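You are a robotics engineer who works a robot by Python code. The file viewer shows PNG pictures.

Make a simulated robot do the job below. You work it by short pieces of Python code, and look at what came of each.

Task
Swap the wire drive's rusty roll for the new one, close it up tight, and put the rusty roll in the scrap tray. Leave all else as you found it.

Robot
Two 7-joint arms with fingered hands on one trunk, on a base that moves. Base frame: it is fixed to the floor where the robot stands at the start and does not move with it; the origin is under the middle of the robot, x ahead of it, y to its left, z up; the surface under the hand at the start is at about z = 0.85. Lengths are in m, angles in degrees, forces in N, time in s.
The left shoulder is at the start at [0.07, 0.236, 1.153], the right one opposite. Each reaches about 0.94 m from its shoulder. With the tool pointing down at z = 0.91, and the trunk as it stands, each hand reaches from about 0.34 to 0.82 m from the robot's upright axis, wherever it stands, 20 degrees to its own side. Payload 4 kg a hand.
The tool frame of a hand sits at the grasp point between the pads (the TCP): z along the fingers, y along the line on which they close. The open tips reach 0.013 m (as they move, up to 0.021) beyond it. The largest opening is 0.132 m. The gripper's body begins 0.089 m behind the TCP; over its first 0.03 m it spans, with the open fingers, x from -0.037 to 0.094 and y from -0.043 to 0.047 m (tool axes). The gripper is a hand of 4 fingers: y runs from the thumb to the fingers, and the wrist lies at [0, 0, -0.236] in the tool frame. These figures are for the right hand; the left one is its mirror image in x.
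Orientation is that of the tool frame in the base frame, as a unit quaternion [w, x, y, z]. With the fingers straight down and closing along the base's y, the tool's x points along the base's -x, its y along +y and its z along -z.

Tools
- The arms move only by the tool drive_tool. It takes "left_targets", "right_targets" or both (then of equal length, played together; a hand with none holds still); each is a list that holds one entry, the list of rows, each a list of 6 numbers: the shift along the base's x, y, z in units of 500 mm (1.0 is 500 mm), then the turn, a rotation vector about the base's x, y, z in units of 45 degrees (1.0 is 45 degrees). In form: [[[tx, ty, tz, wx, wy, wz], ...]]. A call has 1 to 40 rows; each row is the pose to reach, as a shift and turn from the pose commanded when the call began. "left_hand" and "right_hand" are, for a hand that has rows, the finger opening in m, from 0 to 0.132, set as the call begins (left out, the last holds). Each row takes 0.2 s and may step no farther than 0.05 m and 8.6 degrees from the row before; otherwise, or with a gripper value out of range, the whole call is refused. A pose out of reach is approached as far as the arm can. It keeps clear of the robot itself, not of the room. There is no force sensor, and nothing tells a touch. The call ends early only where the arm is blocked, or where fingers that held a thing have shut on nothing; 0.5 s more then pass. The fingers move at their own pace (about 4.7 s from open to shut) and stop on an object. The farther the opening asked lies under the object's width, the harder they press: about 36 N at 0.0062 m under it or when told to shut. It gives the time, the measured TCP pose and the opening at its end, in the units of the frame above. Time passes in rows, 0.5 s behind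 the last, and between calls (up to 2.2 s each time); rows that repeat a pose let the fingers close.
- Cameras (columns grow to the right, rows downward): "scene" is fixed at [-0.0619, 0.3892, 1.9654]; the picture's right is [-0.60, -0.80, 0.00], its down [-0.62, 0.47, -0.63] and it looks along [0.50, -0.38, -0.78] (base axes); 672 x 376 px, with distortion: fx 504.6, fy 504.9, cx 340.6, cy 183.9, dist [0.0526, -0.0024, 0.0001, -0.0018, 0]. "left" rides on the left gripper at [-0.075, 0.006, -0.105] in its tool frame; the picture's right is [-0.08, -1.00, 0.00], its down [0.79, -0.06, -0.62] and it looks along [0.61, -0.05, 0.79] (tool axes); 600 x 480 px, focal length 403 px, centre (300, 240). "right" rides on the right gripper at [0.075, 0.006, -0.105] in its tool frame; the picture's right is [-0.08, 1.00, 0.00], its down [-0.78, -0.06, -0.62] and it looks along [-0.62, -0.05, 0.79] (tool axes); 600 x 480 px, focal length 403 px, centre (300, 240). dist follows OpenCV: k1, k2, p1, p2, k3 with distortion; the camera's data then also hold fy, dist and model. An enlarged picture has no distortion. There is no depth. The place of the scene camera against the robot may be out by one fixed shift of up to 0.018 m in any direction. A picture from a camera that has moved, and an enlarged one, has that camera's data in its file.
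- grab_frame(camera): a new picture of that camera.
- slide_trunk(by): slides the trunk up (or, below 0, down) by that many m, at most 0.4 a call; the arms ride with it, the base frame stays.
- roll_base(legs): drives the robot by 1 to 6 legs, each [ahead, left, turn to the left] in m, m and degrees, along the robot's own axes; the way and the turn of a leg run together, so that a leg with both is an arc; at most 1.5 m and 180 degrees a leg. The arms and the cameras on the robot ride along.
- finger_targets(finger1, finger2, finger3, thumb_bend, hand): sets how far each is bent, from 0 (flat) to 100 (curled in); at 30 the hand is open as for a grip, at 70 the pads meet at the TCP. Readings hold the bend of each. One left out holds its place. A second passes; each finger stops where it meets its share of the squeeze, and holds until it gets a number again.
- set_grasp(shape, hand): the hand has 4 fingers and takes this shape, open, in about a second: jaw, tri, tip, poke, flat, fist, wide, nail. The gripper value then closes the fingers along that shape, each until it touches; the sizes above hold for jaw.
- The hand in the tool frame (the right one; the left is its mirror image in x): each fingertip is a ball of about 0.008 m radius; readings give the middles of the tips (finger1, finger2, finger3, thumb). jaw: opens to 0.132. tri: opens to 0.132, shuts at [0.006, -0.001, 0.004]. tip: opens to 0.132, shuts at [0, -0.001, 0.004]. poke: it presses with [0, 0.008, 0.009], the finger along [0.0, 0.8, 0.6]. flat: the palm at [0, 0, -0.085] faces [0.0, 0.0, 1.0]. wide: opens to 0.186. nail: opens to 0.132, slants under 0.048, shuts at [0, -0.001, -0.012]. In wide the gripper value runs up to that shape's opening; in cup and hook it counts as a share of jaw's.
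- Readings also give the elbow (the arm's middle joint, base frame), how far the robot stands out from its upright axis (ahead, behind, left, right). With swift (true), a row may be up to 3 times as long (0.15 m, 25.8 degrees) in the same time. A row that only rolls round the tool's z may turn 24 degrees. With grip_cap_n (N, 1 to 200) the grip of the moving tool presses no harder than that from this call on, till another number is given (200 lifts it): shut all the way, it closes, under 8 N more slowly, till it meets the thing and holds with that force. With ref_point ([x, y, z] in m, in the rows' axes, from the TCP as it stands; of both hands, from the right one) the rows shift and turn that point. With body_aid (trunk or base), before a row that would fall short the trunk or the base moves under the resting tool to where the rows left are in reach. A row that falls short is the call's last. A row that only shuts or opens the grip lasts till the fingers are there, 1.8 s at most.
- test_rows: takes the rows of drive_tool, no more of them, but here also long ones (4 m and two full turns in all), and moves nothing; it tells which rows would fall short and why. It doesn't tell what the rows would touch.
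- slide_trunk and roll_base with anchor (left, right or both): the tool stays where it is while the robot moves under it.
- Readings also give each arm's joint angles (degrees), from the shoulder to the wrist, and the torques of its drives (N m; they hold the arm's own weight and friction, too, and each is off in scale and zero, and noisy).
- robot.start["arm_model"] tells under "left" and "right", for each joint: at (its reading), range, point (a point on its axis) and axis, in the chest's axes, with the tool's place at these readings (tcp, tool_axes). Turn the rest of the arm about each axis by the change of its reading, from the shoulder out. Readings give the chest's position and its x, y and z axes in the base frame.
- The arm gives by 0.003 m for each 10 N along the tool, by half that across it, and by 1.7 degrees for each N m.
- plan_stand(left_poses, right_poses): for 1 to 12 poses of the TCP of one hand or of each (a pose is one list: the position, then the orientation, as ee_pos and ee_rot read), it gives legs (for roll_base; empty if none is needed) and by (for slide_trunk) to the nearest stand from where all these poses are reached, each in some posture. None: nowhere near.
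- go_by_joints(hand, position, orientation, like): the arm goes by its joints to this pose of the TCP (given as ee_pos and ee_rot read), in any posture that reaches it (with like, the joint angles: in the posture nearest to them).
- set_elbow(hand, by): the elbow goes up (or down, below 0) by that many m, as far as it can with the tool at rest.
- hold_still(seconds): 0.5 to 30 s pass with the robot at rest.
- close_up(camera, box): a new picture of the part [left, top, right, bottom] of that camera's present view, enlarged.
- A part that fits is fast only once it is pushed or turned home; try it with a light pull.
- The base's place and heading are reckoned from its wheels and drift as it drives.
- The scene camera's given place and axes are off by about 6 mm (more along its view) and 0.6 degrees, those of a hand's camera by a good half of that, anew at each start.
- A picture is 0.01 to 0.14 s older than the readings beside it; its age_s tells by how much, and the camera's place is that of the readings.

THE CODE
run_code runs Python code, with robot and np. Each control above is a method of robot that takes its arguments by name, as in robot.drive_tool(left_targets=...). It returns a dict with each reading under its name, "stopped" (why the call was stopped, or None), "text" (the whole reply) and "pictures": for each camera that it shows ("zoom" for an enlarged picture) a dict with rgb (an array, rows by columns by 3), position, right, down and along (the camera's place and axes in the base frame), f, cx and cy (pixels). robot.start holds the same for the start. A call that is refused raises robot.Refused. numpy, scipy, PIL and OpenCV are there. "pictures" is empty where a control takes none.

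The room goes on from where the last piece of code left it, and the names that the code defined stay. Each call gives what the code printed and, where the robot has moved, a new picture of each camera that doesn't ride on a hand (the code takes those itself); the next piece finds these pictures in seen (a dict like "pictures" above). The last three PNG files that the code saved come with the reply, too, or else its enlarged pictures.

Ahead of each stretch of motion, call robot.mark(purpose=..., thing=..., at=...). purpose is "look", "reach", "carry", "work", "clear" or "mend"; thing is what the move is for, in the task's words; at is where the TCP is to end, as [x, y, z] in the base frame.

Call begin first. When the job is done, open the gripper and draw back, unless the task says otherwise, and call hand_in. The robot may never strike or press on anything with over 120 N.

Request:
begin()

```text
The code runs in /workdir/runs/start0.
time: 0.0
left_ee_pos: [0.5601, 0.1172, 1.1815]
left_ee_rot: [-0.001, 0.001, 1.0, 0.0]
left_finger_gap: 0.1318
left_shape: jaw
left_bend: [30.0, 30.0, 30.0, 30.0]
left_fingertips: [[-0.0235, 0.0732, 0.0056], [-0.0004, 0.0741, 0.0047], [0.0226, 0.0743, 0.0054], [0.0003, -0.0763, 0.0045]]
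left_joint angles: [147.5, 2.3, -137.8, 68.7, -83.3, 67.1, -136.1]
left_joint torques: [17.16, 2.51, 3.24, -7.91, -0.07, -0.03, -0.03]
left_elbow: [0.2744, 0.2295, 1.4335]
right_ee_pos: [0.5025, -0.3614, 1.1076]
right_ee_rot: [-0.001, 0.0, 1.0, 0.0]
right_finger_gap: 0.1318
right_shape: jaw
right_bend: [30.0, 30.0, 30.0, 30.0]
right_fingertips: [[0.0229, 0.074, 0.0051], [0.0, 0.0741, 0.0047], [-0.0232, 0.074, 0.0041], [-0.0007, -0.0748, 0.0036]]
right_joint angles: [-20.4, 146.4, 26.1, 96.5, -74.3, 49.9, 37.8]
right_joint torques: [13.44, 7.38, 4.2, -5.27, 0.05, -0.15, -0.05]
right_elbow: [0.2008, -0.4169, 1.419]
trunk travel left (down, up): [-0.632, 0.308]
robot x, y, heading: [-0.0011, 0.0043, 0.1]
stands out: [0.661, 0.288, 0.307, 0.5]
chest position: [0.0034, -0.0006, 1.1521]
chest axes: [[1.0, 0.0, -0.0033], [0.0, 1.0, 0.001], [0.0033, -0.001, 1.0]]
at 0 s; pictures: scene
```

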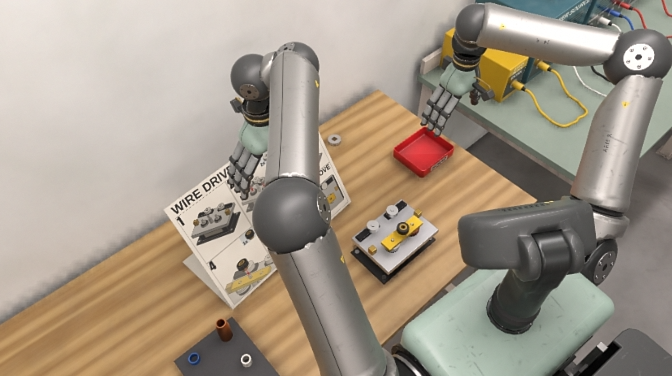

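```python
from PIL import Image
import json
print(robot.start.keys())
print(robot.start["arm_model"])
def save(p,name):
    Image.fromarray(p['rgb']).save(name)
def cam(p):
    return {k:v for k,v in p.items() if k!='rgb'}
r=robot.close_up(camera='scene',box=[340,185,450,290]); 
print(r['pictures'].keys()); z1=r['pictures']['zoom']; save(z1,'a.png'); print(cam(z1))
r=robot.grab_frame(camera='left'); pl0=r['pictures']['left']; save(pl0,'b.png'); print(cam(pl0))
r=robot.grab_frame(camera='right'); pr0=r['pictures']['right']; save(pr0,'c.png'); print(cam(pr0))
print(cam(robot.start['pictures']['scene']))
```

```text
dict_keys(['stopped', 'text', 'time', 'left_ee_pos', 'left_ee_rot', 'left_finger_gap', 'left_shape', 'left_bend', 'left_fingertips', 'left_joint angles', 'left_joint torques', 'left_elbow', 'right_ee_pos', 'right_ee_rot', 'right_finger_gap', 'right_shape', 'right_bend', 'right_fingertips', 'right_joint angles', 'right_joint torques', 'right_elbow', 'trunk travel left (down, up)', 'robot x, y, heading', 'stands out', 'chest position', 'chest axes', 'pictures', 'arm_model'])
{'left': {'at': [147.52, 2.26, -137.77, 68.7, -83.32, 67.07, -136.12], 'range': [[-66.0, 170.0], [-23.0, 147.0], [-147.0, 147.0], [2.0, 144.0], [-84.0, 84.0], [-115.0, 115.0], [-172.0, 172.0]], 'point': [[0.0662, 0.1634, 0.0003], [0.0662, 0.2367, 0.0003], [0.1218, 0.2409, 0.0883], [0.2717, 0.2296, 0.282], [0.5014, 0.0672, 0.2997], [0.5517, 0.1192, 0.2693], [0.552, 0.1192, 0.2143]], 'axis': [[0.0, -1.0, 0.001], [-0.8453, 0.0005, 0.5342], [-0.5338, -0.0404, -0.8446], [0.5525, 0.7395, -0.3845], [-0.2648, -0.2817, -0.9222], [-0.7207, 0.6932, -0.0048], [-0.0057, 0.001, 1.0]], 'slides': [False, False, False, False, False, False, False], 'tcp': [0.5531, 0.119, 0.033], 'tool_axes': [[-1.0, 0.0001, -0.0057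], [0.0001, 1.0, -0.001], [0.0057, -0.001, -1.0]]}, 'right': {'at': [-20.38, 146.4, 26.05, 96.49, -74.26, 49.92, 37.81], 'range': [[-66.0, 170.0], [-23.0, 147.0], [-147.0, 147.0], [2.0, 144.0], [-84.0, 84.0], [-115.0, 115.0], [-172.0, 172.0]], 'point': [[0.0662, -0.1611, 0.0007], [0.0662, -0.2343, 0.0007], [0.0961, -0.2919, 0.0823], [0.1951, -0.4148, 0.2699], [0.4564, -0.3115, 0.2463], [0.4935, -0.359, 0.196], [0.4938, -0.359, 0.141]], 'axis': [[0.0, -1.0, 0.001], [-0.9385, 0.0004, 0.3452], [0.2875, -0.5526, 0.7823], [-0.2406, 0.7489, 0.6175], [0.3904, -0.5078, 0.7679], [0.79, 0.6131, 0.0037], [0.0056, -0.0011, -1.0]], 'slides': [False, False, False, False, False, False, False], 'tcp': [0.4948, -0.3592, -0.0403], 'tool_axes': [[-1.0, 0.0, -0.0056], [0.0, 1.0, -0.0011], [0.0056, -0.0011, -1.0]]}}
dict_keys(['zoom'])
{'position': array([-0.0619,  0.3892,  1.9654]), 'right': array([-0.6016, -0.7988,  0.    ]), 'down': array([-0.6205,  0.4673, -0.6298]), 'along': array([ 0.503 , -0.3789, -0.7768]), 'f': 1820.7, 'cx': 139.8, 'cy': -4.2, 'age_s': 0.091}
{'position': array([0.6354, 0.1234, 1.2877]), 'right': array([ 0.0768, -0.997 , -0.0024]), 'down': array([-0.7847, -0.062 ,  0.6168]), 'along': array([-0.6151, -0.0455, -0.7871]), 'f': 403.0, 'cx': 300.0, 'cy': 240.0, 'age_s': 0.1}
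{'position': array([ 0.4277, -0.3566,  1.2121]), 'right': array([0.0768, 0.997 , 0.0014]), 'down': array([ 0.7858, -0.0614,  0.6155]), 'along': array([ 0.6137, -0.0461, -0.7882]), 'f': 403.0, 'cx': 300.0, 'cy': 240.0, 'age_s': 0.09}
{'position': array([-0.0619,  0.3892,  1.9654]), 'right': array([-0.6016, -0.7988,  0.    ]), 'down': array([-0.6205,  0.4673, -0.6298]), 'along': array([ 0.503 , -0.3789, -0.7768]), 'f': 504.6, 'cx': 340.6, 'cy': 183.9, 'fy': 504.9, 'dist': array([ 0.0526, -0.0024,  0.0001, -0.0018,  0.    ]), 'model': 'radial', 'age_s': 0.091}
at 0 s; pictures: a.png, b.png, c.png
```

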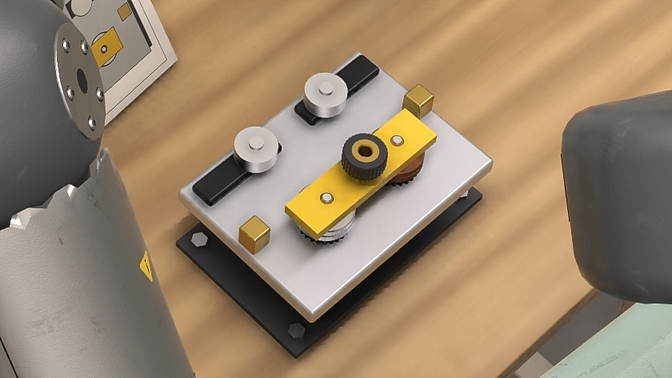

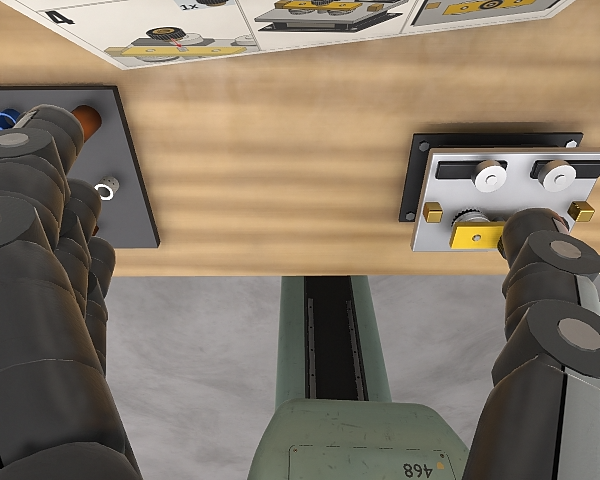

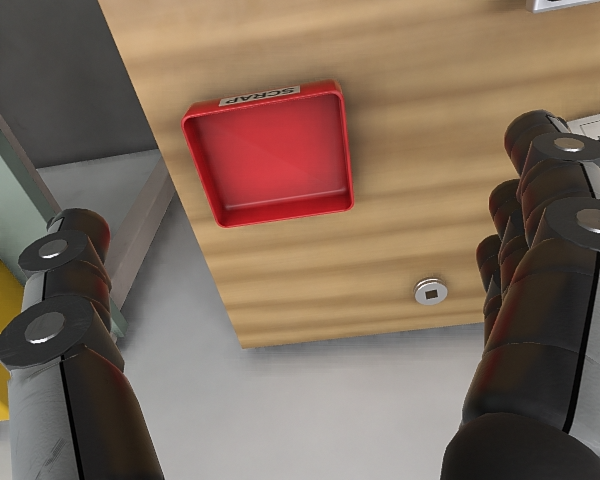

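```python
r=robot.close_up(camera='scene',box=[160,160,300,315]); save(r['pictures']['zoom'],'a.png')
r=robot.close_up(camera='scene',box=[280,130,370,230]); save(r['pictures']['zoom'],'b.png')
r=robot.close_up(camera='left',box=[0,0,600,100]); save(r['pictures']['zoom'],'c.png')
```

```text
at 0 s; pictures: a.png, b.png, c.png
```

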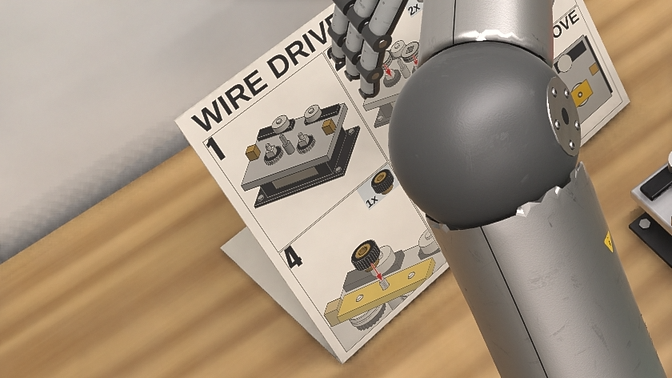

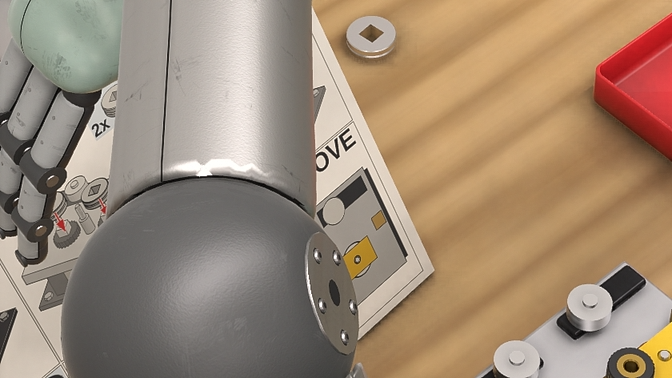

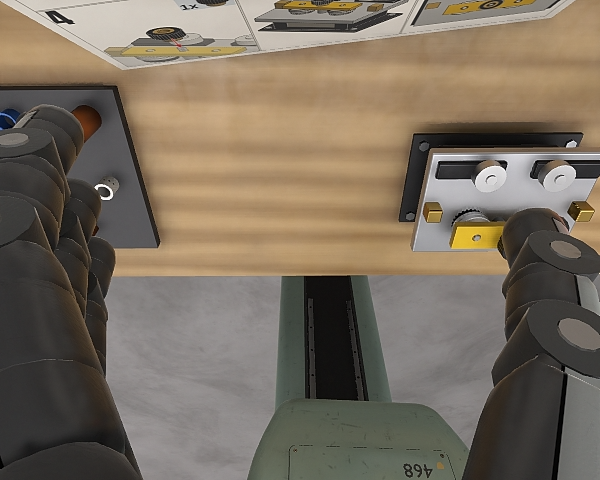

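```python
r=robot.close_up(camera='scene',box=[180,195,250,245]); save(r['pictures']['zoom'],'a.png')
r=robot.close_up(camera='scene',box=[205,240,285,305]); save(r['pictures']['zoom'],'b.png')
r=robot.close_up(camera='scene',box=[370,208,430,258]); zs=r['pictures']['zoom']; save(zs,'c.png'); print(cam(zs))
```

```text
{'position': array([-0.0619,  0.3892,  1.9654]), 'right': array([-0.6016, -0.7988,  0.    ]), 'down': array([-0.6205,  0.4673, -0.6298]), 'along': array([ 0.503 , -0.3789, -0.7768]), 'f': 3815.6, 'cx': -113.0, 'cy': -181.9, 'age_s': 0.091}
at 0 s; pictures: a.png, b.png, c.png
```

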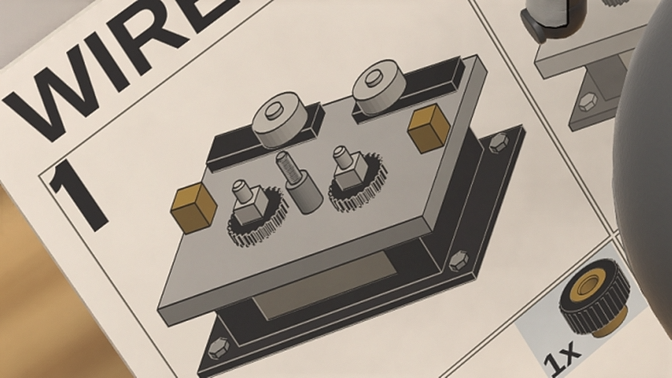

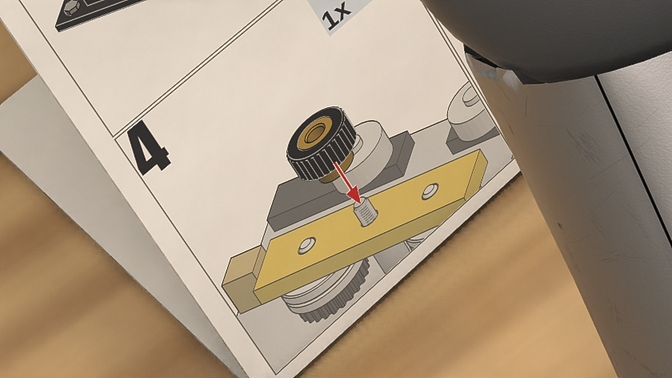

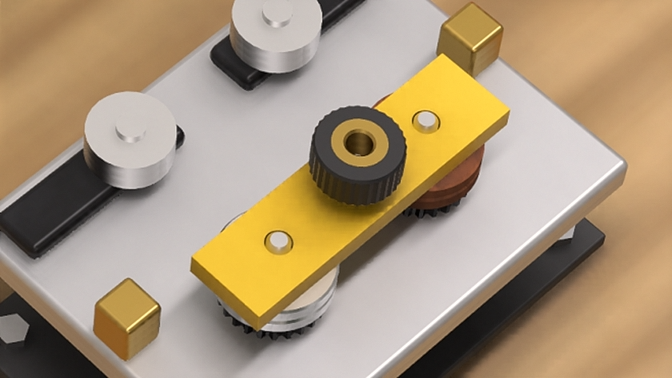

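```python
r=robot.close_up(camera='left',box=[400,120,600,270]); zl=r['pictures']['zoom']; save(zl,'a.png'); print(cam(zl))
r=robot.close_up(camera='left',box=[230,0,430,60]); save(r['pictures']['zoom'],'b.png')
r=robot.close_up(camera='right',box=[390,260,470,324]); zr=r['pictures']['zoom']; save(zr,'c.png'); print(cam(zr))
```

```text
{'position': array([0.6354, 0.1234, 1.2877]), 'right': array([ 0.0768, -0.997 , -0.0024]), 'down': array([-0.7847, -0.062 ,  0.6168]), 'along': array([-0.6151, -0.0455, -0.7871]), 'f': 1209.1, 'cx': -300.0, 'cy': 375.0, 'age_s': 0.1}
{'position': array([ 0.4277, -0.3566,  1.2121]), 'right': array([0.0768, 0.997 , 0.0014]), 'down': array([ 0.7858, -0.0614,  0.6155]), 'along': array([ 0.6137, -0.0461, -0.7882]), 'f': 3022.8, 'cx': -675.0, 'cy': -150.0, 'age_s': 0.09}
at 0 s; pictures: a.png, b.png, c.png
```

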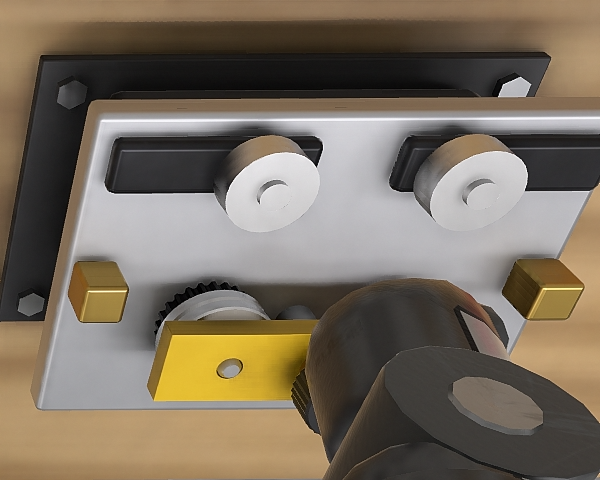

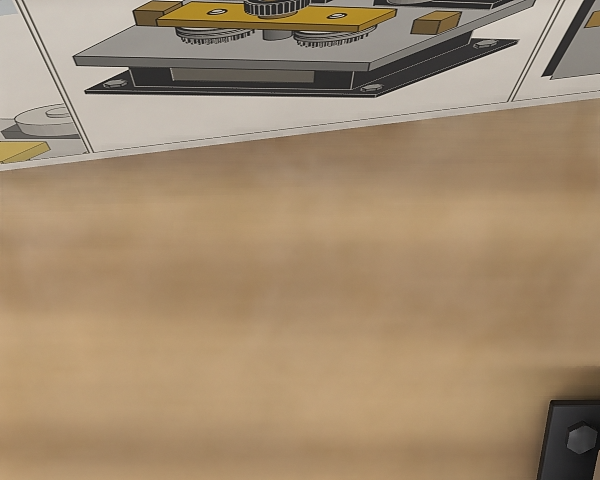

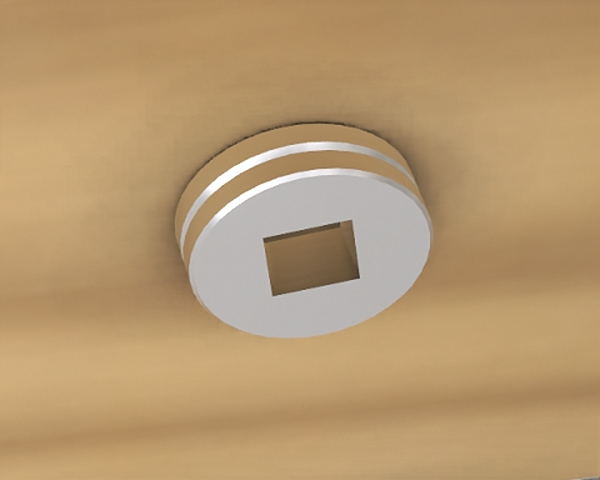

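```python
import cv2
from scipy.spatial.transform import Rotation as R
def ray(p,u,v):
    if 'dist' in p:
        K=np.array([[p['f'],0,p['cx']],[0,p['fy'],p['cy']],[0,0,1]])
        x,y=cv2.undistortPoints(np.array([[[u,v]]],float),K,np.array(p['dist']))[0,0]
    else:
        x=(u-p['cx'])/p['f']; y=(v-p['cy'])/p['f']
    d=np.array(p['along'])+x*np.array(p['right'])+y*np.array(p['down'])
    return np.array(p['position'],float),d/np.linalg.norm(d)
def onz(p,u,v,z):
    o,d=ray(p,u,v); return o+d*(z-o[2])/d[2]
def tri(*obs):
    A=np.zeros((3,3));b=np.zeros(3);rs=[]
    for p,u,v in obs:
        o,d=ray(p,u,v);M=np.eye(3)-np.outer(d,d);A+=M;b+=M@o;rs.append((o,M))
    X=np.linalg.solve(A,b)
    return X,[round(float(np.linalg.norm(M@(X-o))),4) for o,M in rs]
def proj(p,X):
    d=np.array(X)-np.array(p['position'])
    z=d@np.array(p['along'])
    return np.stack([p['cx']+p['f']*(d@np.array(p['right']))/z,p['cy']+p['f']*(d@np.array(p['down']))/z],-1)
np.set_printoptions(precision=4,suppress=True)
print('pinL',tri((zs,279,240),(zl,231,369)))
print('idlL',tri((zs,130,128),(zl,275,195)))
print('idlR',tri((zs,277,10),(zl,481,194)))
print('bar corner far-left',tri((zs,191,259),(zl,172,334)))
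print('bar corner near-left',tri((zs,258,319),(zl,155,401)))
print('brassL',tri((zs,127,303),(zl,104,305)))
print('brassR',tri((zs,471,24),(zl,560,304)))
print('bolt far left',tri((z1,199,239),(zl,71,96)))
print('bolt near left',tri((z1,296,330),(zl,30,304)))
r=robot.close_up(camera='scene',box=[315,125,355,155]); zn=r['pictures']['zoom']; save(zn,'a.png')
print(onz(zr,311,258,0.86))
r=robot.close_up(camera='scene',box=[385,120,465,185]); zt=r['pictures']['zoom']; save(zt,'b.png')
r=robot.close_up(camera='left',box=[400,0,600,60]); save(r['pictures']['zoom'],'c.png')
```

```text
pinL (array([ 0.3842, -0.0945,  0.9463]), [0.0082, 0.0082])
idlL (array([ 0.4502, -0.0889,  0.937 ]), [0.0078, 0.0078])
idlR (array([ 0.4563, -0.1576,  0.9369]), [0.0082, 0.0082])
bar corner far-left (array([ 0.3967, -0.069 ,  0.9447]), [0.0079, 0.0079])
bar corner near-left (array([ 0.367 , -0.0715,  0.9456]), [0.0075, 0.0075])
brassL (array([ 0.4007, -0.0461,  0.9355]), [0.0083, 0.0083])
brassR (array([ 0.4143, -0.2077,  0.9345]), [0.0074, 0.0074])
bolt far left (array([ 0.448 , -0.0384,  0.8669]), [0.0087, 0.0087])
bolt near left (array([ 0.3527, -0.0467,  0.8663]), [0.0089, 0.0089])
[ 0.7999 -0.2213  0.86  ]
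at 0 s; pictures: a.png, b.png, c.png
```

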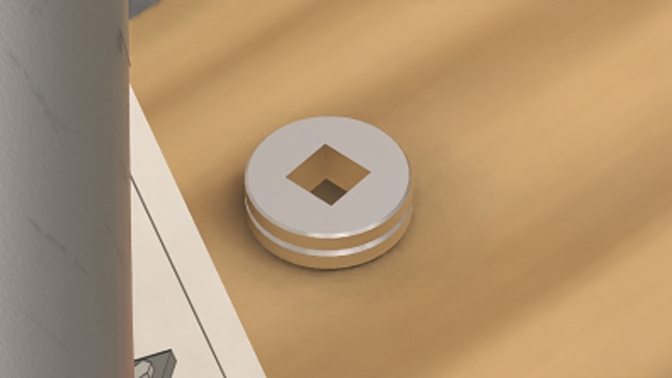

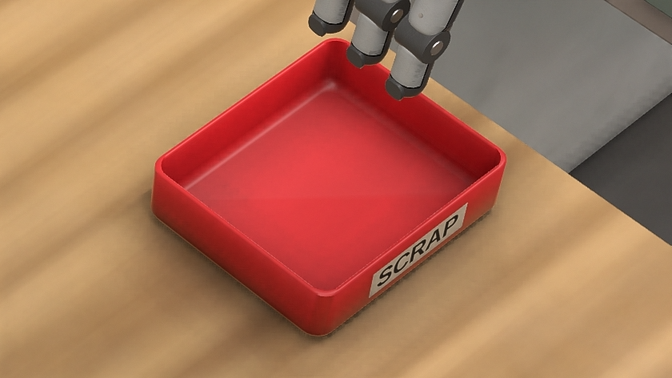

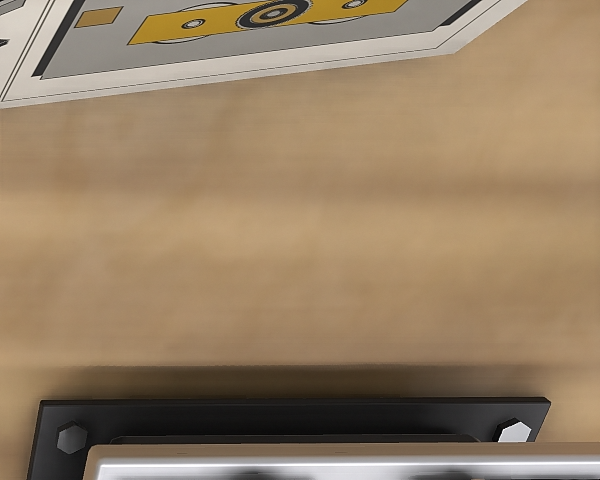

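```python
r=robot.close_up(camera='scene',box=[405,55,500,140]); zh=r['pictures']['zoom']; save(zh,'a.png')
r=robot.close_up(camera='scene',box=[215,120,290,205]); save(r['pictures']['zoom'],'b.png')
r=robot.close_up(camera='scene',box=[160,300,290,376]); save(r['pictures']['zoom'],'c.png')
print('roll',tri((zn,328,175),(zr,311,258)))
for n,a,b in [('sq far',(325,143),(273,296)),('sq left',(286,177),(360,278)),('sq near',(331,206),(352,220)),('sq right',(371,172),(263,238))]:
    print(n,tri((zn,*a),(zr,*b)))
for n,(u,v),z in [('pinL',(279,240),0.946),('pinR',(426,120),0.946),('nut',(359,143),0.968),('c1',(191,259),.945),('c2',(258,319),.945),('c3',(510,111),.945),('c4',(443,54),.945)]:
    print(n,onz(zs,u,v,z))
import inspect
print([m for m in dir(robot) if not m.startswith('_')])
```

```text
roll (array([ 0.7865, -0.228 ,  0.8781]), [0.0041, 0.0041])
sq far (array([ 0.7946, -0.2332,  0.8786]), [0.0044, 0.0044])
sq left (array([ 0.7919, -0.2197,  0.8781]), [0.0042, 0.0042])
sq near (array([ 0.7781, -0.2227,  0.8782]), [0.0039, 0.0039])
sq right (array([ 0.7806, -0.2363,  0.8788]), [0.004, 0.004])
pinL [ 0.3868 -0.1037  0.946 ]
pinR [ 0.3931 -0.1716  0.946 ]
nut [ 0.3894 -0.1368  0.968 ]
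c1 [ 0.3986 -0.0775  0.945 ]
c2 [ 0.3691 -0.08    0.945 ]
c3 [ 0.3798 -0.1963  0.945 ]
c4 [ 0.4097 -0.1942  0.945 ]
['Refused', 'start']
at 0 s; pictures: a.png, b.png, c.png
```

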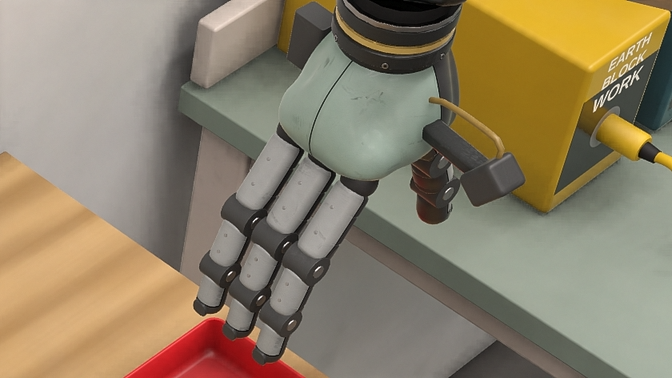

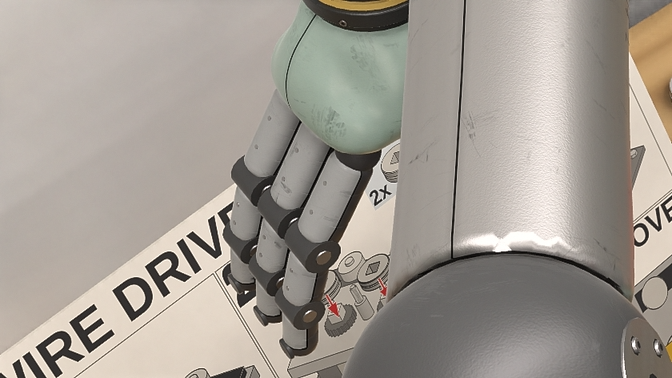

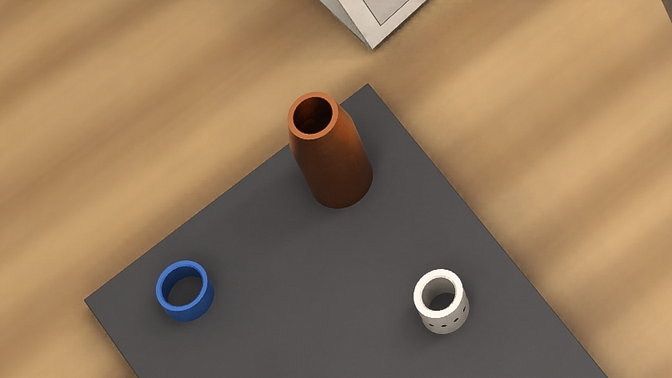

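```python
from scipy.spatial.transform import Slerp
R0=R.from_matrix(np.diag([-1.,1,-1]))
def Rz(a): return R.from_euler('z',a,degrees=True)
def ori(psi): return Rz(psi)*R0
def q2R(q): return R.from_quat([q[1],q[2],q[3],q[0]])
def R2q(r): q=r.as_quat(); return [q[3],q[0],q[1],q[2]]
S=robot.start
cmd={h:[np.array(S[h+'_ee_pos'],float),q2R(S[h+'_ee_rot'])] for h in('left','right')}
print(S['right_ee_pos'],S['right_ee_rot'])
def rows_of(h,poses):
    p0,r0=cmd[h]
    return [[float(x) for x in np.r_[(np.array(p)-p0)/0.5,(r*r0.inv()).as_rotvec(degrees=True)/45]] for p,r in poses]
def test(h,poses):
    r=robot.test_rows(**{h+'_targets':[rows_of(h,poses)]}); print(r['text']); return r
t=test('right',[((0.39,-0.13,1.0),ori(-90)),((0.39,-0.13,0.96),ori(-90))]); print(t.keys())
test('right',[((0.79,-0.225,0.95),ori(0)),((0.79,-0.225,0.875),ori(0))])
test('left',[((0.39,-0.13,1.0),ori(90)),((0.39,-0.13,0.945),ori(90))])
test('left',[((0.39,-0.13,1.0),ori(-90)),((0.39,-0.13,0.945),ori(-90))]);
```

```text
[0.5025, -0.3614, 1.1076] [-0.001, 0.0, 1.0, 0.0]
right hand would fall short: row 1, 2 (row 1: joint 5, 7 at its end (1 is at the shoulder); short by 0.021 m and 7.0 degrees; another posture of the arm reaches the last pose; with body_aid the robot looks for a place from which the rows are in reach)
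right fingertips at the last pose, as now bent (base frame): [[0.462, -0.106, 0.956], [0.462, -0.129, 0.956], [0.462, -0.152, 0.956], [0.313, -0.129, 0.957]]
dict_keys(['stopped', 'text', 'right hand would fall short', 'right fingertips at the last pose, as now bent (base frame)', 'pictures'])
right hand would fall short: row 1, 2 (row 1: joint 2, 5 at its end (1 is at the shoulder); short by 0.267 m and 1.0 degrees; no clear posture reaches the last pose from here; it does with the base 0.1 m ahead and 0.0 to the left; it does with the tool turned by [0.0, -15.0, 0.0] degrees about the base axes; with body_aid the robot looks for a place from which the rows are in reach)
right fingertips at the last pose, as now bent (base frame): [[0.765, -0.15, 0.871], [0.788, -0.15, 0.871], [0.811, -0.15, 0.871], [0.788, -0.299, 0.872]]
every row is in reach
left fingertips at the last pose, as now bent (base frame): [[0.315, -0.107, 0.941], [0.315, -0.13, 0.941], [0.315, -0.153, 0.941], [0.465, -0.129, 0.942]]
every row is in reach
left fingertips at the last pose, as now bent (base frame): [[0.463, -0.152, 0.941], [0.463, -0.129, 0.941], [0.463, -0.106, 0.941], [0.313, -0.13, 0.942]]
at 0 s; pictures: scene
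```

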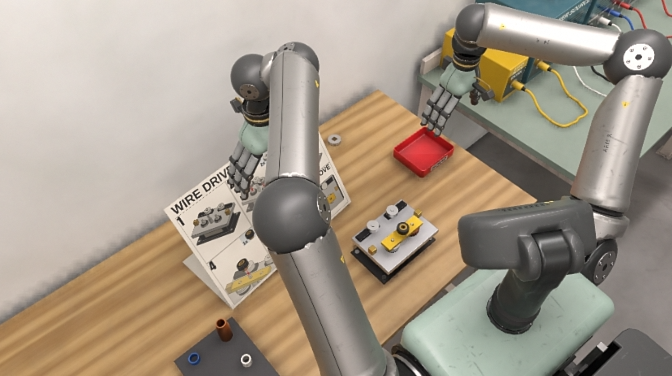

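```python
from scipy.optimize import least_squares
AM=S['arm_model']
chest=[np.array(S['chest position']),np.array(S['chest axes']).T]
def fk(h,q,ch=None,pts=False):
    ch=ch or chest
    m=AM[h]; Rm=np.eye(3); t=np.zeros(3); P=[]
    for i in range(7):
        a=np.array(m['axis'][i]); a=a/np.linalg.norm(a); p=np.array(m['point'][i])
        P.append(ch[0]+ch[1]@(Rm@p+t))
        Ri=R.from_rotvec(a*np.radians(q[i]-m['at'][i])).as_matrix()
        t=t+Rm@(p-Ri@p); Rm=Rm@Ri
    X=ch[0]+ch[1]@(Rm@np.array(m['tcp'])+t); Rt=ch[1]@Rm@np.array(m['tool_axes']).T
    return (X,Rt,np.array(P)) if pts else (X,Rt)
for h in('left','right'): print(fk(h,S[h+'_joint angles'],pts=True))
def ik(h,p,r,q0,ch=None,w=0.0):
    rg=np.array(AM[h]['range']); mid=rg.mean(1); half=(rg[:,1]-rg[:,0])/2
    Rd=r.as_matrix()
    def f(q):
        X,Rt=fk(h,q,ch)
        return np.r_[(X-p)*1000,R.from_matrix(Rt@Rd.T).as_rotvec(degrees=True)*5,w*((q-mid)/half)[:6]**3]
    s=least_squares(f,np.clip(q0,rg[:,0]+.01,rg[:,1]-.01),bounds=(rg[:,0],rg[:,1]),max_nfev=80)
    return s.x,np.linalg.norm(s.fun[:6])
rng=np.random.default_rng(0)
def sols(h,p,r,n=16,ch=None):
    rg=np.array(AM[h]['range']); out=[]
    for k in range(n):
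        q,e=ik(h,np.array(p),r,rng.uniform(rg[:,0],rg[:,1]),ch,w=3)
        if e<1 and not any(np.abs(q-o).max()<12 for o in out): out.append(q)
    for q in out: print('  ',q.round(0),fk(h,q,ch,True)[2][3])
    return out
print('R nut'); sols('right',(0.39,-0.13,0.96),ori(0))
print('L nut'); sols('left',(0.39,-0.13,0.96),ori(90))
print('R roll'); sols('right',(0.74,-0.225,0.875),ori(0));
```

```text
(array([0.5567, 0.1186, 1.1832]), array([[-1.    , -0.0007,  0.0018],
       [-0.0007,  1.    , -0.0008],
       [-0.0018, -0.0008, -1.    ]]), array([[0.0696, 0.1628, 1.1523],
       [0.0696, 0.2361, 1.1524],
       [0.1255, 0.2403, 1.2402],
       [0.2761, 0.229 , 1.4334],
       [0.506 , 0.0667, 1.4501],
       [0.5562, 0.1188, 1.4196],
       [0.5563, 0.1188, 1.3646]]))
(array([ 0.498 , -0.3596,  1.1098]), array([[-1.    , -0.0004,  0.0022],
       [-0.0004,  1.    , -0.0004],
       [-0.0022, -0.0004, -1.    ]]), array([[ 0.0696, -0.1617,  1.1524],
       [ 0.0696, -0.2349,  1.1523],
       [ 0.0998, -0.2926,  1.2338],
       [ 0.1995, -0.4156,  1.4209],
       [ 0.4606, -0.3121,  1.3966],
       [ 0.4975, -0.3596,  1.3461],
       [ 0.4977, -0.3595,  1.2911]]))
R nut
   [ 133.   32. -115.  131.  -66.   27.   96.] [ 0.3032 -0.3965  1.355 ]
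   [-48. 147.  67. 131. -68.  26.  96.] [ 0.3075 -0.3999  1.3469]
L nut
   [ 129.   -9. -107.   98.  -59.   35.   21.] [0.3364 0.15   1.3599]
R roll
   [  64.   -0.   -9.   44.   26. -110. -110.] [ 0.3958 -0.2287  1.0288]
at 0 s; pictures: none, as the robot has not moved
```

```python
def chest_at(x,y,hd,dz): return [np.array([x,y,1.152+dz]),Rz(hd).as_matrix()]
qs=np.array(S['right_joint angles'])
keys={'nutHi':(0.39,-0.13,1.03),'nut':(0.39,-0.13,0.96),'roll':(0.392,-0.165,0.93),'tab':(0.42,-0.30,0.87),'tray':(0.57,-0.39,0.89),'new':(0.795,-0.225,0.87)}
for (x,y,hd,dz) in [(0,0,20,0),(0,0,25,0),(0,0,30,0),(0,0,25,-0.1),(0,0,30,-0.1),(0,0,30,0.1),(0,0,30,0.2),(-0.03,0,35,0),(-0.03,0,35,-0.1),(-0.05,0,40,0)]:
    print(x,y,hd,dz)
    for k,p in keys.items():
        q,e=ik('right',np.array(p),ori(hd),qs,chest_at(x,y,hd,dz),w=2)
        print('   ',k,q.round(0),round(e,1),fk('right',q,chest_at(x,y,hd,dz),True)[2][3])
r=robot.plan_stand(right_poses=[list(map(float,list(p)+R2q(ori(20)))) for p in keys.values()]); print(r['text'])
r=robot.close_up(camera='scene',box=[380,170,672,376]); save(r['pictures']['zoom'],'a.png')
sc=S['pictures']['scene']
for n,(u,v) in {'card bl':(233,309),'card br':(351,204),'card back':(183,261),'table far right':(378,90),'table right':(535,200),'table front':(385,345),'table front2':(465,267)}.items(): print(n,onz(sc,u,v,0.858))
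```

```text
0 0 20 0
    nutHi [ -8. 132.  37. 143. -64.  42.  81.] 0.0 [ 0.2801 -0.4065  1.3956]
    nut [-47. 120.  70. 144. -84.  28.  82.] 10.2 [ 0.3835 -0.4147  1.2804]
    roll [-45. 113.  60. 144. -84.  22.  74.] 16.5 [ 0.365  -0.4445  1.258 ]
    tab [  8. 121. -23. 139. -58.  10.  44.] 0.0 [ 0.2509 -0.4804  1.3256]
    tray [-14. 123. -12. 104. -56.  25.  22.] 0.0 [ 0.311  -0.4496  1.325 ]
    new [-66. 147.  27.  55. -54.  43.  26.] 20.3 [ 0.47   -0.267   1.2499]
0 0 25 0
    nutHi [-18. 119.  54. 144. -84.  43.  74.] 8.4 [ 0.3497 -0.418   1.3281]
    nut [-37. 115.  58. 144. -84.  30.  74.] 25.1 [ 0.3915 -0.4099  1.2822]
    roll [-28. 109.  43. 144. -84.  24.  66.] 30.4 [ 0.3699 -0.4412  1.2587]
    tab [ 22. 124. -39. 141. -58.  10.  36.] 0.0 [ 0.2455 -0.4744  1.3261]
    tray [ -1. 123. -27. 106. -55.  25.  16.] 0.0 [ 0.3118 -0.4436  1.3291]
    new [-63. 147.  11.  55. -42.  52.  29.] 0.1 [ 0.4872 -0.2355  1.259 ]
0 0 30 0
    nutHi [ -2. 118.  37. 144. -84.  46.  66.] 21.6 [ 0.3498 -0.4127  1.3314]
    nut [-20. 112.  41. 144. -84.  32.  67.] 39.1 [ 0.3949 -0.4062  1.2839]
    roll [ -2. 107.  15. 144. -84.  26.  58.] 43.0 [ 0.3694 -0.4388  1.2592]
    tab [ 34. 128. -53. 143. -58.   9.  28.] 0.0 [ 0.2372 -0.4668  1.3245]
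    tray [ 12. 124. -41. 107. -55.  24.   9.] 0.0 [ 0.3119 -0.4355  1.3321]
    new [-58. 139.   9.  60. -45.  48.  22.] 0.0 [ 0.4951 -0.2418  1.2695]
0 0 25 -0.1
    nutHi [ 12. 139.  29. 135. -70.  61.  65.] 0.0 [ 0.2234 -0.394   1.324 ]
    nut [  6. 132.  29. 144. -65.  49.  74.] 0.0 [ 0.2632 -0.408   1.2993]
    roll [ -2. 117.  36. 144. -84.  44.  66.] 11.0 [ 0.3124 -0.4435  1.2287]
    tab [ 31. 132. -28. 141. -66.  29.  36.] 0.0 [ 0.1893 -0.4641  1.2588]
    tray [  4. 132. -23. 104. -62.  36.  12.] 0.0 [ 0.2825 -0.422   1.2762]
    new [-62. 147.  27.  41. -76.  50.   1.] 5.9 [ 0.4844 -0.2283  1.1703]
0 0 30 -0.1
    nutHi [ 21. 139.  22. 138. -72.  63.  59.] 0.0 [ 0.2241 -0.3939  1.3154]
    nut [  4. 120.  37. 144. -84.  51.  66.] 9.5 [ 0.3281 -0.4159  1.2464]
    roll [ 15. 119.  18. 144. -84.  46.  57.] 22.8 [ 0.3084 -0.4376  1.2317]
    tab [ 40. 137. -38. 142. -68.  29.  27.] 0.0 [ 0.1824 -0.4572  1.2501]
    tray [ 14. 133. -35. 105. -62.  36.   6.] 0.0 [ 0.2823 -0.4146  1.2766]
    new [-49. 144.   3.  58. -52.  57.  17.] 0.0 [ 0.4772 -0.2276  1.216 ]
0 0 30 0.1
    nutHi [-30. 109.  44. 144. -84.  25.  67.] 41.7 [ 0.4098 -0.4042  1.3591]
    nut [-60. 104.  60. 144. -84.   8.  67.] 36.7 [ 0.4309 -0.4022  1.2961]
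    roll [-51.  95.  45. 144. -84.   1.  57.] 31.1 [ 0.3933 -0.441   1.2681]
    tab [ 23. 116. -63. 137. -47.  -7.  25.] 0.0 [ 0.3036 -0.4688  1.3776]
    tray [  4. 114. -44. 105. -47.  15.  10.] 0.0 [ 0.3481 -0.4454  1.3775]
    new [-66. 144.  -6.  64. -11.  44.  46.] 8.1 [ 0.5093 -0.216   1.3387]
0 0 30 0.2
    nutHi [-66. 105.  58. 144. -81.   1.  67.] 30.2 [ 0.4343 -0.4003  1.3845]
    nut [-66. 110.  39. 144. -66. -17.  66.] 4.8 [ 0.45   -0.381   1.3862]
    roll [-49. 116.   6. 142. -46. -21.  57.] 0.0 [ 0.4489 -0.3692  1.4337]
    tab [  9. 103. -63. 126. -37. -17.  19.] 0.0 [ 0.3527 -0.4652  1.4045]
    tray [ -3. 100. -41.  96. -46.   6.   5.] 0.0 [ 0.3693 -0.4563  1.3935]
    new [-66. 138.  -2.  75. -12.  27.  43.] 68.4 [ 0.5057 -0.2466  1.4303]
-0.03 0 35 0
    nutHi [ 15. 119.  17. 144. -84.  44.  57.] 11.8 [ 0.317  -0.41    1.3289]
    nut [  4. 110.  14. 144. -84.  31.  57.] 28.7 [ 0.3602 -0.4072  1.2827]
    roll [ 26. 108. -14. 144. -84.  24.  49.] 30.6 [ 0.3344 -0.436   1.2587]
    tab [ 39. 131. -61. 139. -58.  10.  19.] 0.0 [ 0.2226 -0.4519  1.3224]
    tray [ 15. 125. -49. 103. -54.  27.   2.] 0.0 [ 0.307  -0.4141  1.3315]
    new [-58. 137.  -0.  56. -37.  53.  21.] 0.0 [ 0.4841 -0.2153  1.262 ]
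-0.03 0 35 -0.1
    nutHi [ 25. 141.  11. 136. -74.  61.  48.] 0.0 [ 0.2077 -0.3791  1.3146]
    nut [ 22. 128.  12. 144. -76.  49.  57.] 0.8 [ 0.2673 -0.4055  1.2685]
    roll [ 29. 122.   1. 144. -84.  44.  48.] 11.1 [ 0.277  -0.4308  1.2287]
    tab [ 43. 139. -45. 138. -69.  28.  18.] 0.0 [ 0.1732 -0.4422  1.2485]
    tray [ 15. 134. -42. 100. -61.  37.  -2.] 0.0 [ 0.2796 -0.3932  1.2759]
    new [-49. 142.  -7.  53. -43.  63.  16.] 0.0 [ 0.4674 -0.2029  1.2073]
-0.05 0 40 0
    nutHi [ 30. 122.  -0. 144. -84.  43.  48.] 7.4 [ 0.2915 -0.4041  1.3278]
    nut [ 27. 113. -10. 144. -84.  30.  48.] 24.0 [ 0.3339 -0.4045  1.2821]
    roll [ 45. 114. -34. 144. -84.  23.  40.] 23.9 [ 0.3073 -0.4305  1.2584]
    tab [ 44. 135. -68. 136. -58.  11.  11.] 0.0 [ 0.2106 -0.4364  1.3215]
    tray [ 20. 126. -58.  99. -52.  28.  -6.] 0.0 [ 0.3044 -0.3944  1.3314]
    new [-56. 133.  -9.  53. -30.  57.  19.] 0.0 [ 0.4784 -0.1978  1.2574]
legs: [[0.075, -0.075, 0.0]]
by: 0.0
card bl [0.5057 0.2766 0.858 ]
card br [ 0.5815 -0.1311  0.858 ]
card back [0.6939 0.3123 0.858 ]
table far right [ 0.9008 -0.4915  0.858 ]
table right [ 0.2896 -0.5422  0.858 ]
table front [0.2253 0.0483 0.858 ]
table front2 [ 0.257  -0.2382  0.858 ]
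at 0 s; pictures: scene, a.png
```

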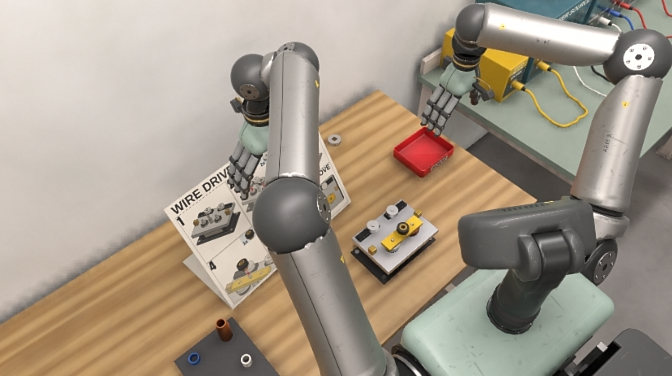

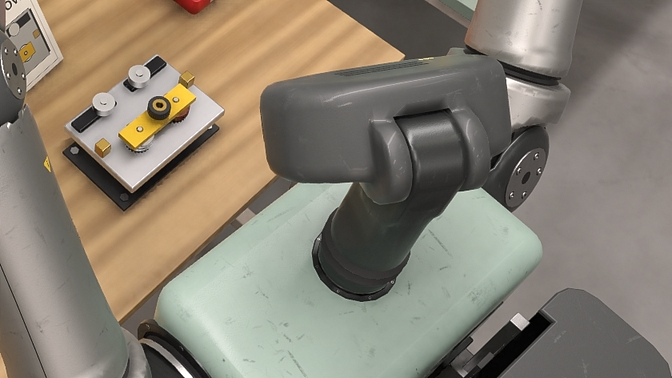

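```python
import time
t0=time.time()
rgR=np.array(AM['right']['range'])
def marg(q): return np.minimum(q-rgR[:,0],rgR[:,1]-q)[:6].min()
res=[]
for hd in (25,32,40):
  for sx in (0.135,0.15,0.165):
    for sy in (-0.18,-0.13,-0.08):
      for dz in (0,-0.08,-0.16):
        b=np.array([sx,sy])-Rz(hd).apply([0.066,-0.234,0])[:2]
        ch=chest_at(b[0],b[1],hd,dz); ms=[]
        for k in ('roll','new'):
            q,e=ik('right',np.array(keys[k]),ori(hd),qs,ch,w=1.5)
            ms.append(marg(q)-e)
            if ms[-1]<-3: break
        res.append((min(ms),hd,b.round(3),dz,np.round(ms,1),sx,sy))
    if time.time()-t0>100: break
res.sort(key=lambda a:-a[0])
for a in res[:25]: print(a)
print(len(res),time.time()-t0)
```

```text
(np.float64(4.8111298301470775), 40, array([-0.066,  0.007]), -0.16, array([4.8, 7.7]), 0.135, -0.13)
(np.float64(4.54498012694787), 40, array([-0.051,  0.007]), -0.16, array([4.5, 5.4]), 0.15, -0.13)
(np.float64(4.007882952457057), 32, array([-0.045,  0.083]), -0.16, array([4. , 6.3]), 0.135, -0.08)
(np.float64(2.8924019228869513), 32, array([-0.015,  0.083]), -0.16, array([2.9, 3.1]), 0.165, -0.08)
(np.float64(2.7302750027456253), 40, array([-0.036,  0.007]), -0.16, array([2.7, 5.9]), 0.165, -0.13)
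(np.float64(2.7297987393543286), 32, array([-0.03 ,  0.083]), -0.16, array([3.5, 2.7]), 0.15, -0.08)
(np.float64(2.4016379910619206), 40, array([-0.051, -0.043]), -0.16, array([4.7, 2.4]), 0.15, -0.18)
(np.float64(2.2943216886369227), 40, array([-0.066,  0.057]), -0.08, array([ 2.3, 12.8]), 0.135, -0.08)
(np.float64(2.280875380770028), 40, array([-0.036, -0.043]), -0.16, array([2.3, 3.2]), 0.165, -0.18)
(np.float64(2.244255596637112), 32, array([-0.045,  0.083]), -0.08, array([2.2, 6.3]), 0.135, -0.08)
(np.float64(2.170896824149098), 40, array([-0.066, -0.043]), -0.16, array([7.3, 2.2]), 0.135, -0.18)
(np.float64(1.2313570371152656), 25, array([-0.024,  0.104]), -0.16, array([6.3, 1.2]), 0.135, -0.08)
(np.float64(0.9179450046841005), 40, array([-0.066,  0.057]), -0.16, array([ 0.9, 12. ]), 0.135, -0.08)
(np.float64(0.47313013744287435), 25, array([-0.024,  0.104]), -0.08, array([2.2, 0.5]), 0.135, -0.08)
(np.float64(0.4076753699267642), 32, array([-0.015,  0.033]), -0.16, array([2.7, 0.4]), 0.165, -0.13)
(np.float64(0.2446858234113269), 40, array([-0.051,  0.057]), -0.16, array([0.2, 8.4]), 0.15, -0.08)
(np.float64(0.09628623865468026), 40, array([-0.066,  0.007]), -0.08, array([0.1, 9.4]), 0.135, -0.13)
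(np.float64(0.07003772992925886), 32, array([-0.045,  0.033]), -0.08, array([0.1, 3. ]), 0.135, -0.13)
(np.float64(-0.023126731957048435), 40, array([-0.036,  0.057]), -0.16, array([-0. ,  8.6]), 0.165, -0.08)
(np.float64(-0.03133060520912015), 32, array([-0.03 ,  0.033]), -0.16, array([ 5.1, -0. ]), 0.15, -0.13)
(np.float64(-0.052705888669089936), 32, array([-0.045,  0.033]), -0.16, array([ 7.3, -0.1]), 0.135, -0.13)
(np.float64(-0.5232697382199026), 40, array([-0.066, -0.043]), -0.08, array([-0.5,  6.3]), 0.135, -0.18)
(np.float64(-0.5360772826501606), 32, array([-0.045, -0.017]), -0.08, array([-0.5, -0. ]), 0.135, -0.18)
(np.float64(-0.775154543496341), 40, array([-0.051,  0.057]), -0.08, array([-0.8, 13.1]), 0.15, -0.08)
(np.float64(-0.8219478741218298), 32, array([-0.03 ,  0.083]), -0.08, array([-0.8,  6.9]), 0.15, -0.08)
81 8.75825023651123
at 0 s; pictures: none, as the robot has not moved
```

```python
last=[S]; PIC={}
def show(r,h='right'):
    rr=q2R(r[h+'_ee_rot']); e=(rr*cmd[h][1].inv()).as_rotvec(degrees=True)
    print('t',r['time'],'stop',r['stopped'],'pos',r[h+'_ee_pos'],'err mm',((np.array(r[h+'_ee_pos'])-cmd[h][0])*1000).round(1),'rot err',e.round(2),'gap',r[h+'_finger_gap'])
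    print('   q',r[h+'_joint angles'],'tq',r[h+'_joint torques']); print('   tips',r[h+'_fingertips'],r[h+'_bend'])
def drive(poses,hand=None,h='right',rows=None,quiet=False,**kw):
    rows=rows or rows_of(h,poses)
    a={h+'_targets':[rows]}
    if hand is not None: a[h+'_hand']=float(hand)
    r=robot.drive_tool(**a,**kw); last[0]=r
    cmd[h]=[np.array(poses[-1][0],float),poses[-1][1]]
    if not quiet: show(r,h)
    if r['stopped'] or 'short' in r['text']: print(r['text'])
    return r
def path(wps,h='right',v=0.035,w=8.0,nmin=3,rnd=0.3):
    # smooth path through waypoints [(p,R)], corners rounded, eased at both ends
    P=[cmd[h][0]]+[np.array(p,float) for p,_ in wps]; Rs=[cmd[h][1]]+[r for _,r in wps]
    L=[max(np.linalg.norm(P[i+1]-P[i])/v,np.degrees((Rs[i+1]*Rs[i].inv()).magnitude())/w,1e-3) for i in range(len(wps))]
    T=np.r_[0,np.cumsum(L)]; sl=Slerp(T,R.concatenate(Rs)); P=np.array(P)
    n=max(nmin,int(np.ceil(T[-1]+2)))
    wt=np.minimum(1,np.minimum(np.arange(1,n+1),np.arange(n,0,-1))/3.); s=np.cumsum(wt)/wt.sum()*T[-1]
    out=[]
    for x in s:
        x=min(x,T[-1]); d=min(rnd*2,x,T[-1]-x); xs=np.linspace(x-d,x+d,9)
        out.append((np.array([np.interp(xs,T,P[:,k]).mean() for k in range(3)]),sl(x)))
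    return out
def shot(name,camera='right',box=None,file=None):
    if box is None: p=robot.grab_frame(camera=camera)['pictures'][camera]
    else: p=robot.close_up(camera=camera,box=[int(b) for b in box])['pictures']['zoom']
    p['tcp']=np.array(last[0]['right_ee_pos']); p['rot']=q2R(last[0]['right_ee_rot']); p['cmd']=(cmd['right'][0].copy(),cmd['right'][1]); p['tips']=np.array(last[0]['right_fingertips'])
    PIC[name]=p
    if file: save(p,file)
    return p
ps=path([((0.40,-0.15,1.065),ori(-8))])
test('right',ps+[((0.39,-0.13,1.0),ori(-62)),((0.39,-0.13,0.96),ori(-62))])
robot.mark(purpose='reach',thing="the wire drive's nut",at=[0.39,-0.135,0.97])
r=robot.set_grasp(shape='tri',hand='right'); show(r)
r=drive(ps,hand=0.075)
print(r['text'])
shot('A',file='a.png');
```

```text
every row is in reach
right fingertips at the last pose, as now bent (base frame): [[0.443, -0.074, 0.956], [0.454, -0.094, 0.956], [0.465, -0.115, 0.956], [0.322, -0.164, 0.957]]
t 0.9 stop None pos [0.5021, -0.3614, 1.1075] err mm [-0.4  0.  -0.1] rot err [0. 0. 0.] gap 0.1319
   q [-20.4, 146.4, 26.0, 96.5, -74.3, 50.0, 37.8] tq [13.65, 7.53, 4.21, -5.29, 0.04, -0.1, -0.03]
   tips [[0.0229, 0.074, 0.0051], [0.0, 0.0741, 0.0047], [-0.0234, 0.0981, -0.0092], [-0.0003, -0.0761, 0.0035]] [30.0, 30.0, 6.0, 28.0]
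t 3.8 stop None pos [0.3976, -0.1484, 1.0668] err mm [-2.4  1.6  1.8] rot err [-0.11  0.12  0.2 ] gap 0.0734
   q [-30.2, 146.7, 62.7, 124.8, -69.1, 44.5, 95.6] tq [12.02, 2.5, 4.54, -4.64, 0.11, -0.14, -0.02]
   tips [[0.0233, 0.0451, 0.0053], [0.0008, 0.0441, 0.0053], [-0.0226, 0.1032, -0.0117], [-0.0001, -0.0461, 0.0027]] [48.0, 48.0, 1.0, 47.0]
time: 3.8
left_ee_pos: [0.5601, 0.1177, 1.1816]
left_ee_rot: [-0.001, 0.001, 1.0, 0.0]
left_finger_gap: 0.1318
left_shape: jaw
left_bend: [30.0, 30.0, 30.0, 30.0]
left_fingertips: [[-0.0235, 0.0732, 0.0056], [-0.0004, 0.0741, 0.0047], [0.0226, 0.0743, 0.0054], [0.0003, -0.0763, 0.0045]]
left_joint angles: [147.5, 2.0, -138.1, 68.5, -83.4, 67.4, -136.4]
left_joint torques: [17.22, 2.35, 3.15, -7.79, -0.08, 0.0, 0.0]
left_elbow: [0.2741, 0.2251, 1.4313]
right_ee_pos: [0.3976, -0.1484, 1.0668]
right_ee_rot: [-0.001, 0.068, 0.998, -0.001]
right_finger_gap: 0.0734
right_shape: tri
right_bend: [48.0, 48.0, 1.0, 47.0]
right_fingertips: [[0.0233, 0.0451, 0.0053], [0.0008, 0.0441, 0.0053], [-0.0226, 0.1032, -0.0117], [-0.0001, -0.0461, 0.0027]]
right_joint angles: [-30.2, 146.7, 62.7, 124.8, -69.1, 44.5, 95.6]
right_joint torques: [12.02, 2.5, 4.54, -4.64, 0.11, -0.14, -0.02]
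right_elbow: [0.2342, -0.3999, 1.4112]
right joints allow a turn about the tool's z of: [70.0, -260.0]
trunk travel left (down, up): [-0.632, 0.308]
robot x, y, heading: [-0.0011, 0.0043, 0.1]
stands out: [0.661, 0.288, 0.307, 0.481]
chest position: [0.0037, -0.0007, 1.1526]
chest axes: [[1.0, 0.0, -0.0032], [0.0, 1.0, 0.0005], [0.0032, -0.0005, 1.0]]
at 4 s; pictures: scene, a.png
```

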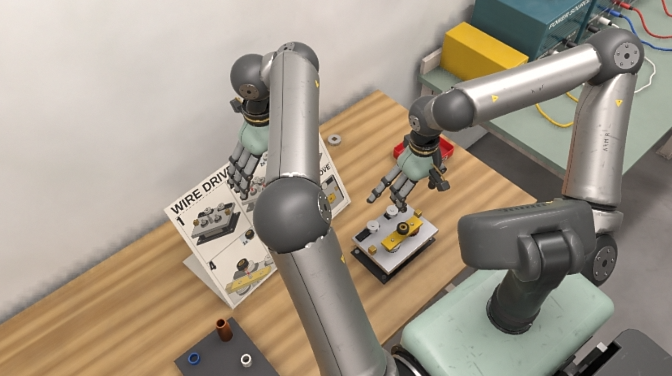

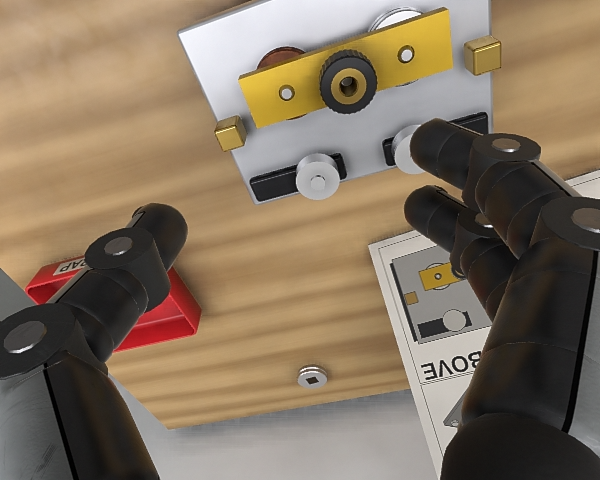

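```python
cmd['right'][0]=cmd['right'][0]+np.array([0.5,-0.36,1.11])-np.array(S['right_ee_pos'])
cmd['right'][1]=cmd['right'][1]*q2R(S['right_ee_rot']).inv()*R0
show(last[0])
p=shot('A1',box=[230,0,460,184],file='a.png'); print(cam(p))
p=shot('A2',box=[200,90,360,218],file='b.png')
p=shot('A3',box=[273,345,353,409],file='c.png')
```

```text
t 3.8 stop None pos [0.3976, -0.1484, 1.0668] err mm [ 0.1  0.2 -0.6] rot err [-0.09  0.24  0.2 ] gap 0.0734
   q [-30.2, 146.7, 62.7, 124.8, -69.1, 44.5, 95.6] tq [12.02, 2.5, 4.54, -4.64, 0.11, -0.14, -0.02]
   tips [[0.0233, 0.0451, 0.0053], [0.0008, 0.0441, 0.0053], [-0.0226, 0.1032, -0.0117], [-0.0001, -0.0461, 0.0027]] [48.0, 48.0, 1.0, 47.0]
{'position': array([ 0.3259, -0.132 ,  1.1707]), 'right': array([ 0.2109,  0.9775, -0.002 ]), 'down': array([ 0.771 , -0.1651,  0.6151]), 'along': array([ 0.6009, -0.1313, -0.7885]), 'f': 1051.4, 'cx': 182.6, 'cy': 626.1, 'age_s': 0.107, 'tcp': array([ 0.3976, -0.1484,  1.0668]), 'rot': Rotation.from_matrix(array([[-0.9908,  0.1356, -0.0021],
                            [ 0.1356,  0.9908, -0.0019],
                            [ 0.0019, -0.0021, -1.    ]])), 'cmd': (array([ 0.3975, -0.1486,  1.0674]), Rotation.from_matrix(array([[-0.9903,  0.1392,  0.002 ],
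                            [ 0.1392,  0.9903, -0.0003],
                            [-0.002 , -0.    , -1.    ]]))), 'tips': array([[ 0.0233,  0.0451,  0.0053],
       [ 0.0008,  0.0441,  0.0053],
       [-0.0226,  0.1032, -0.0117],
       [-0.0001, -0.0461,  0.0027]])}
at 4 s; pictures: a.png, b.png, c.png
```

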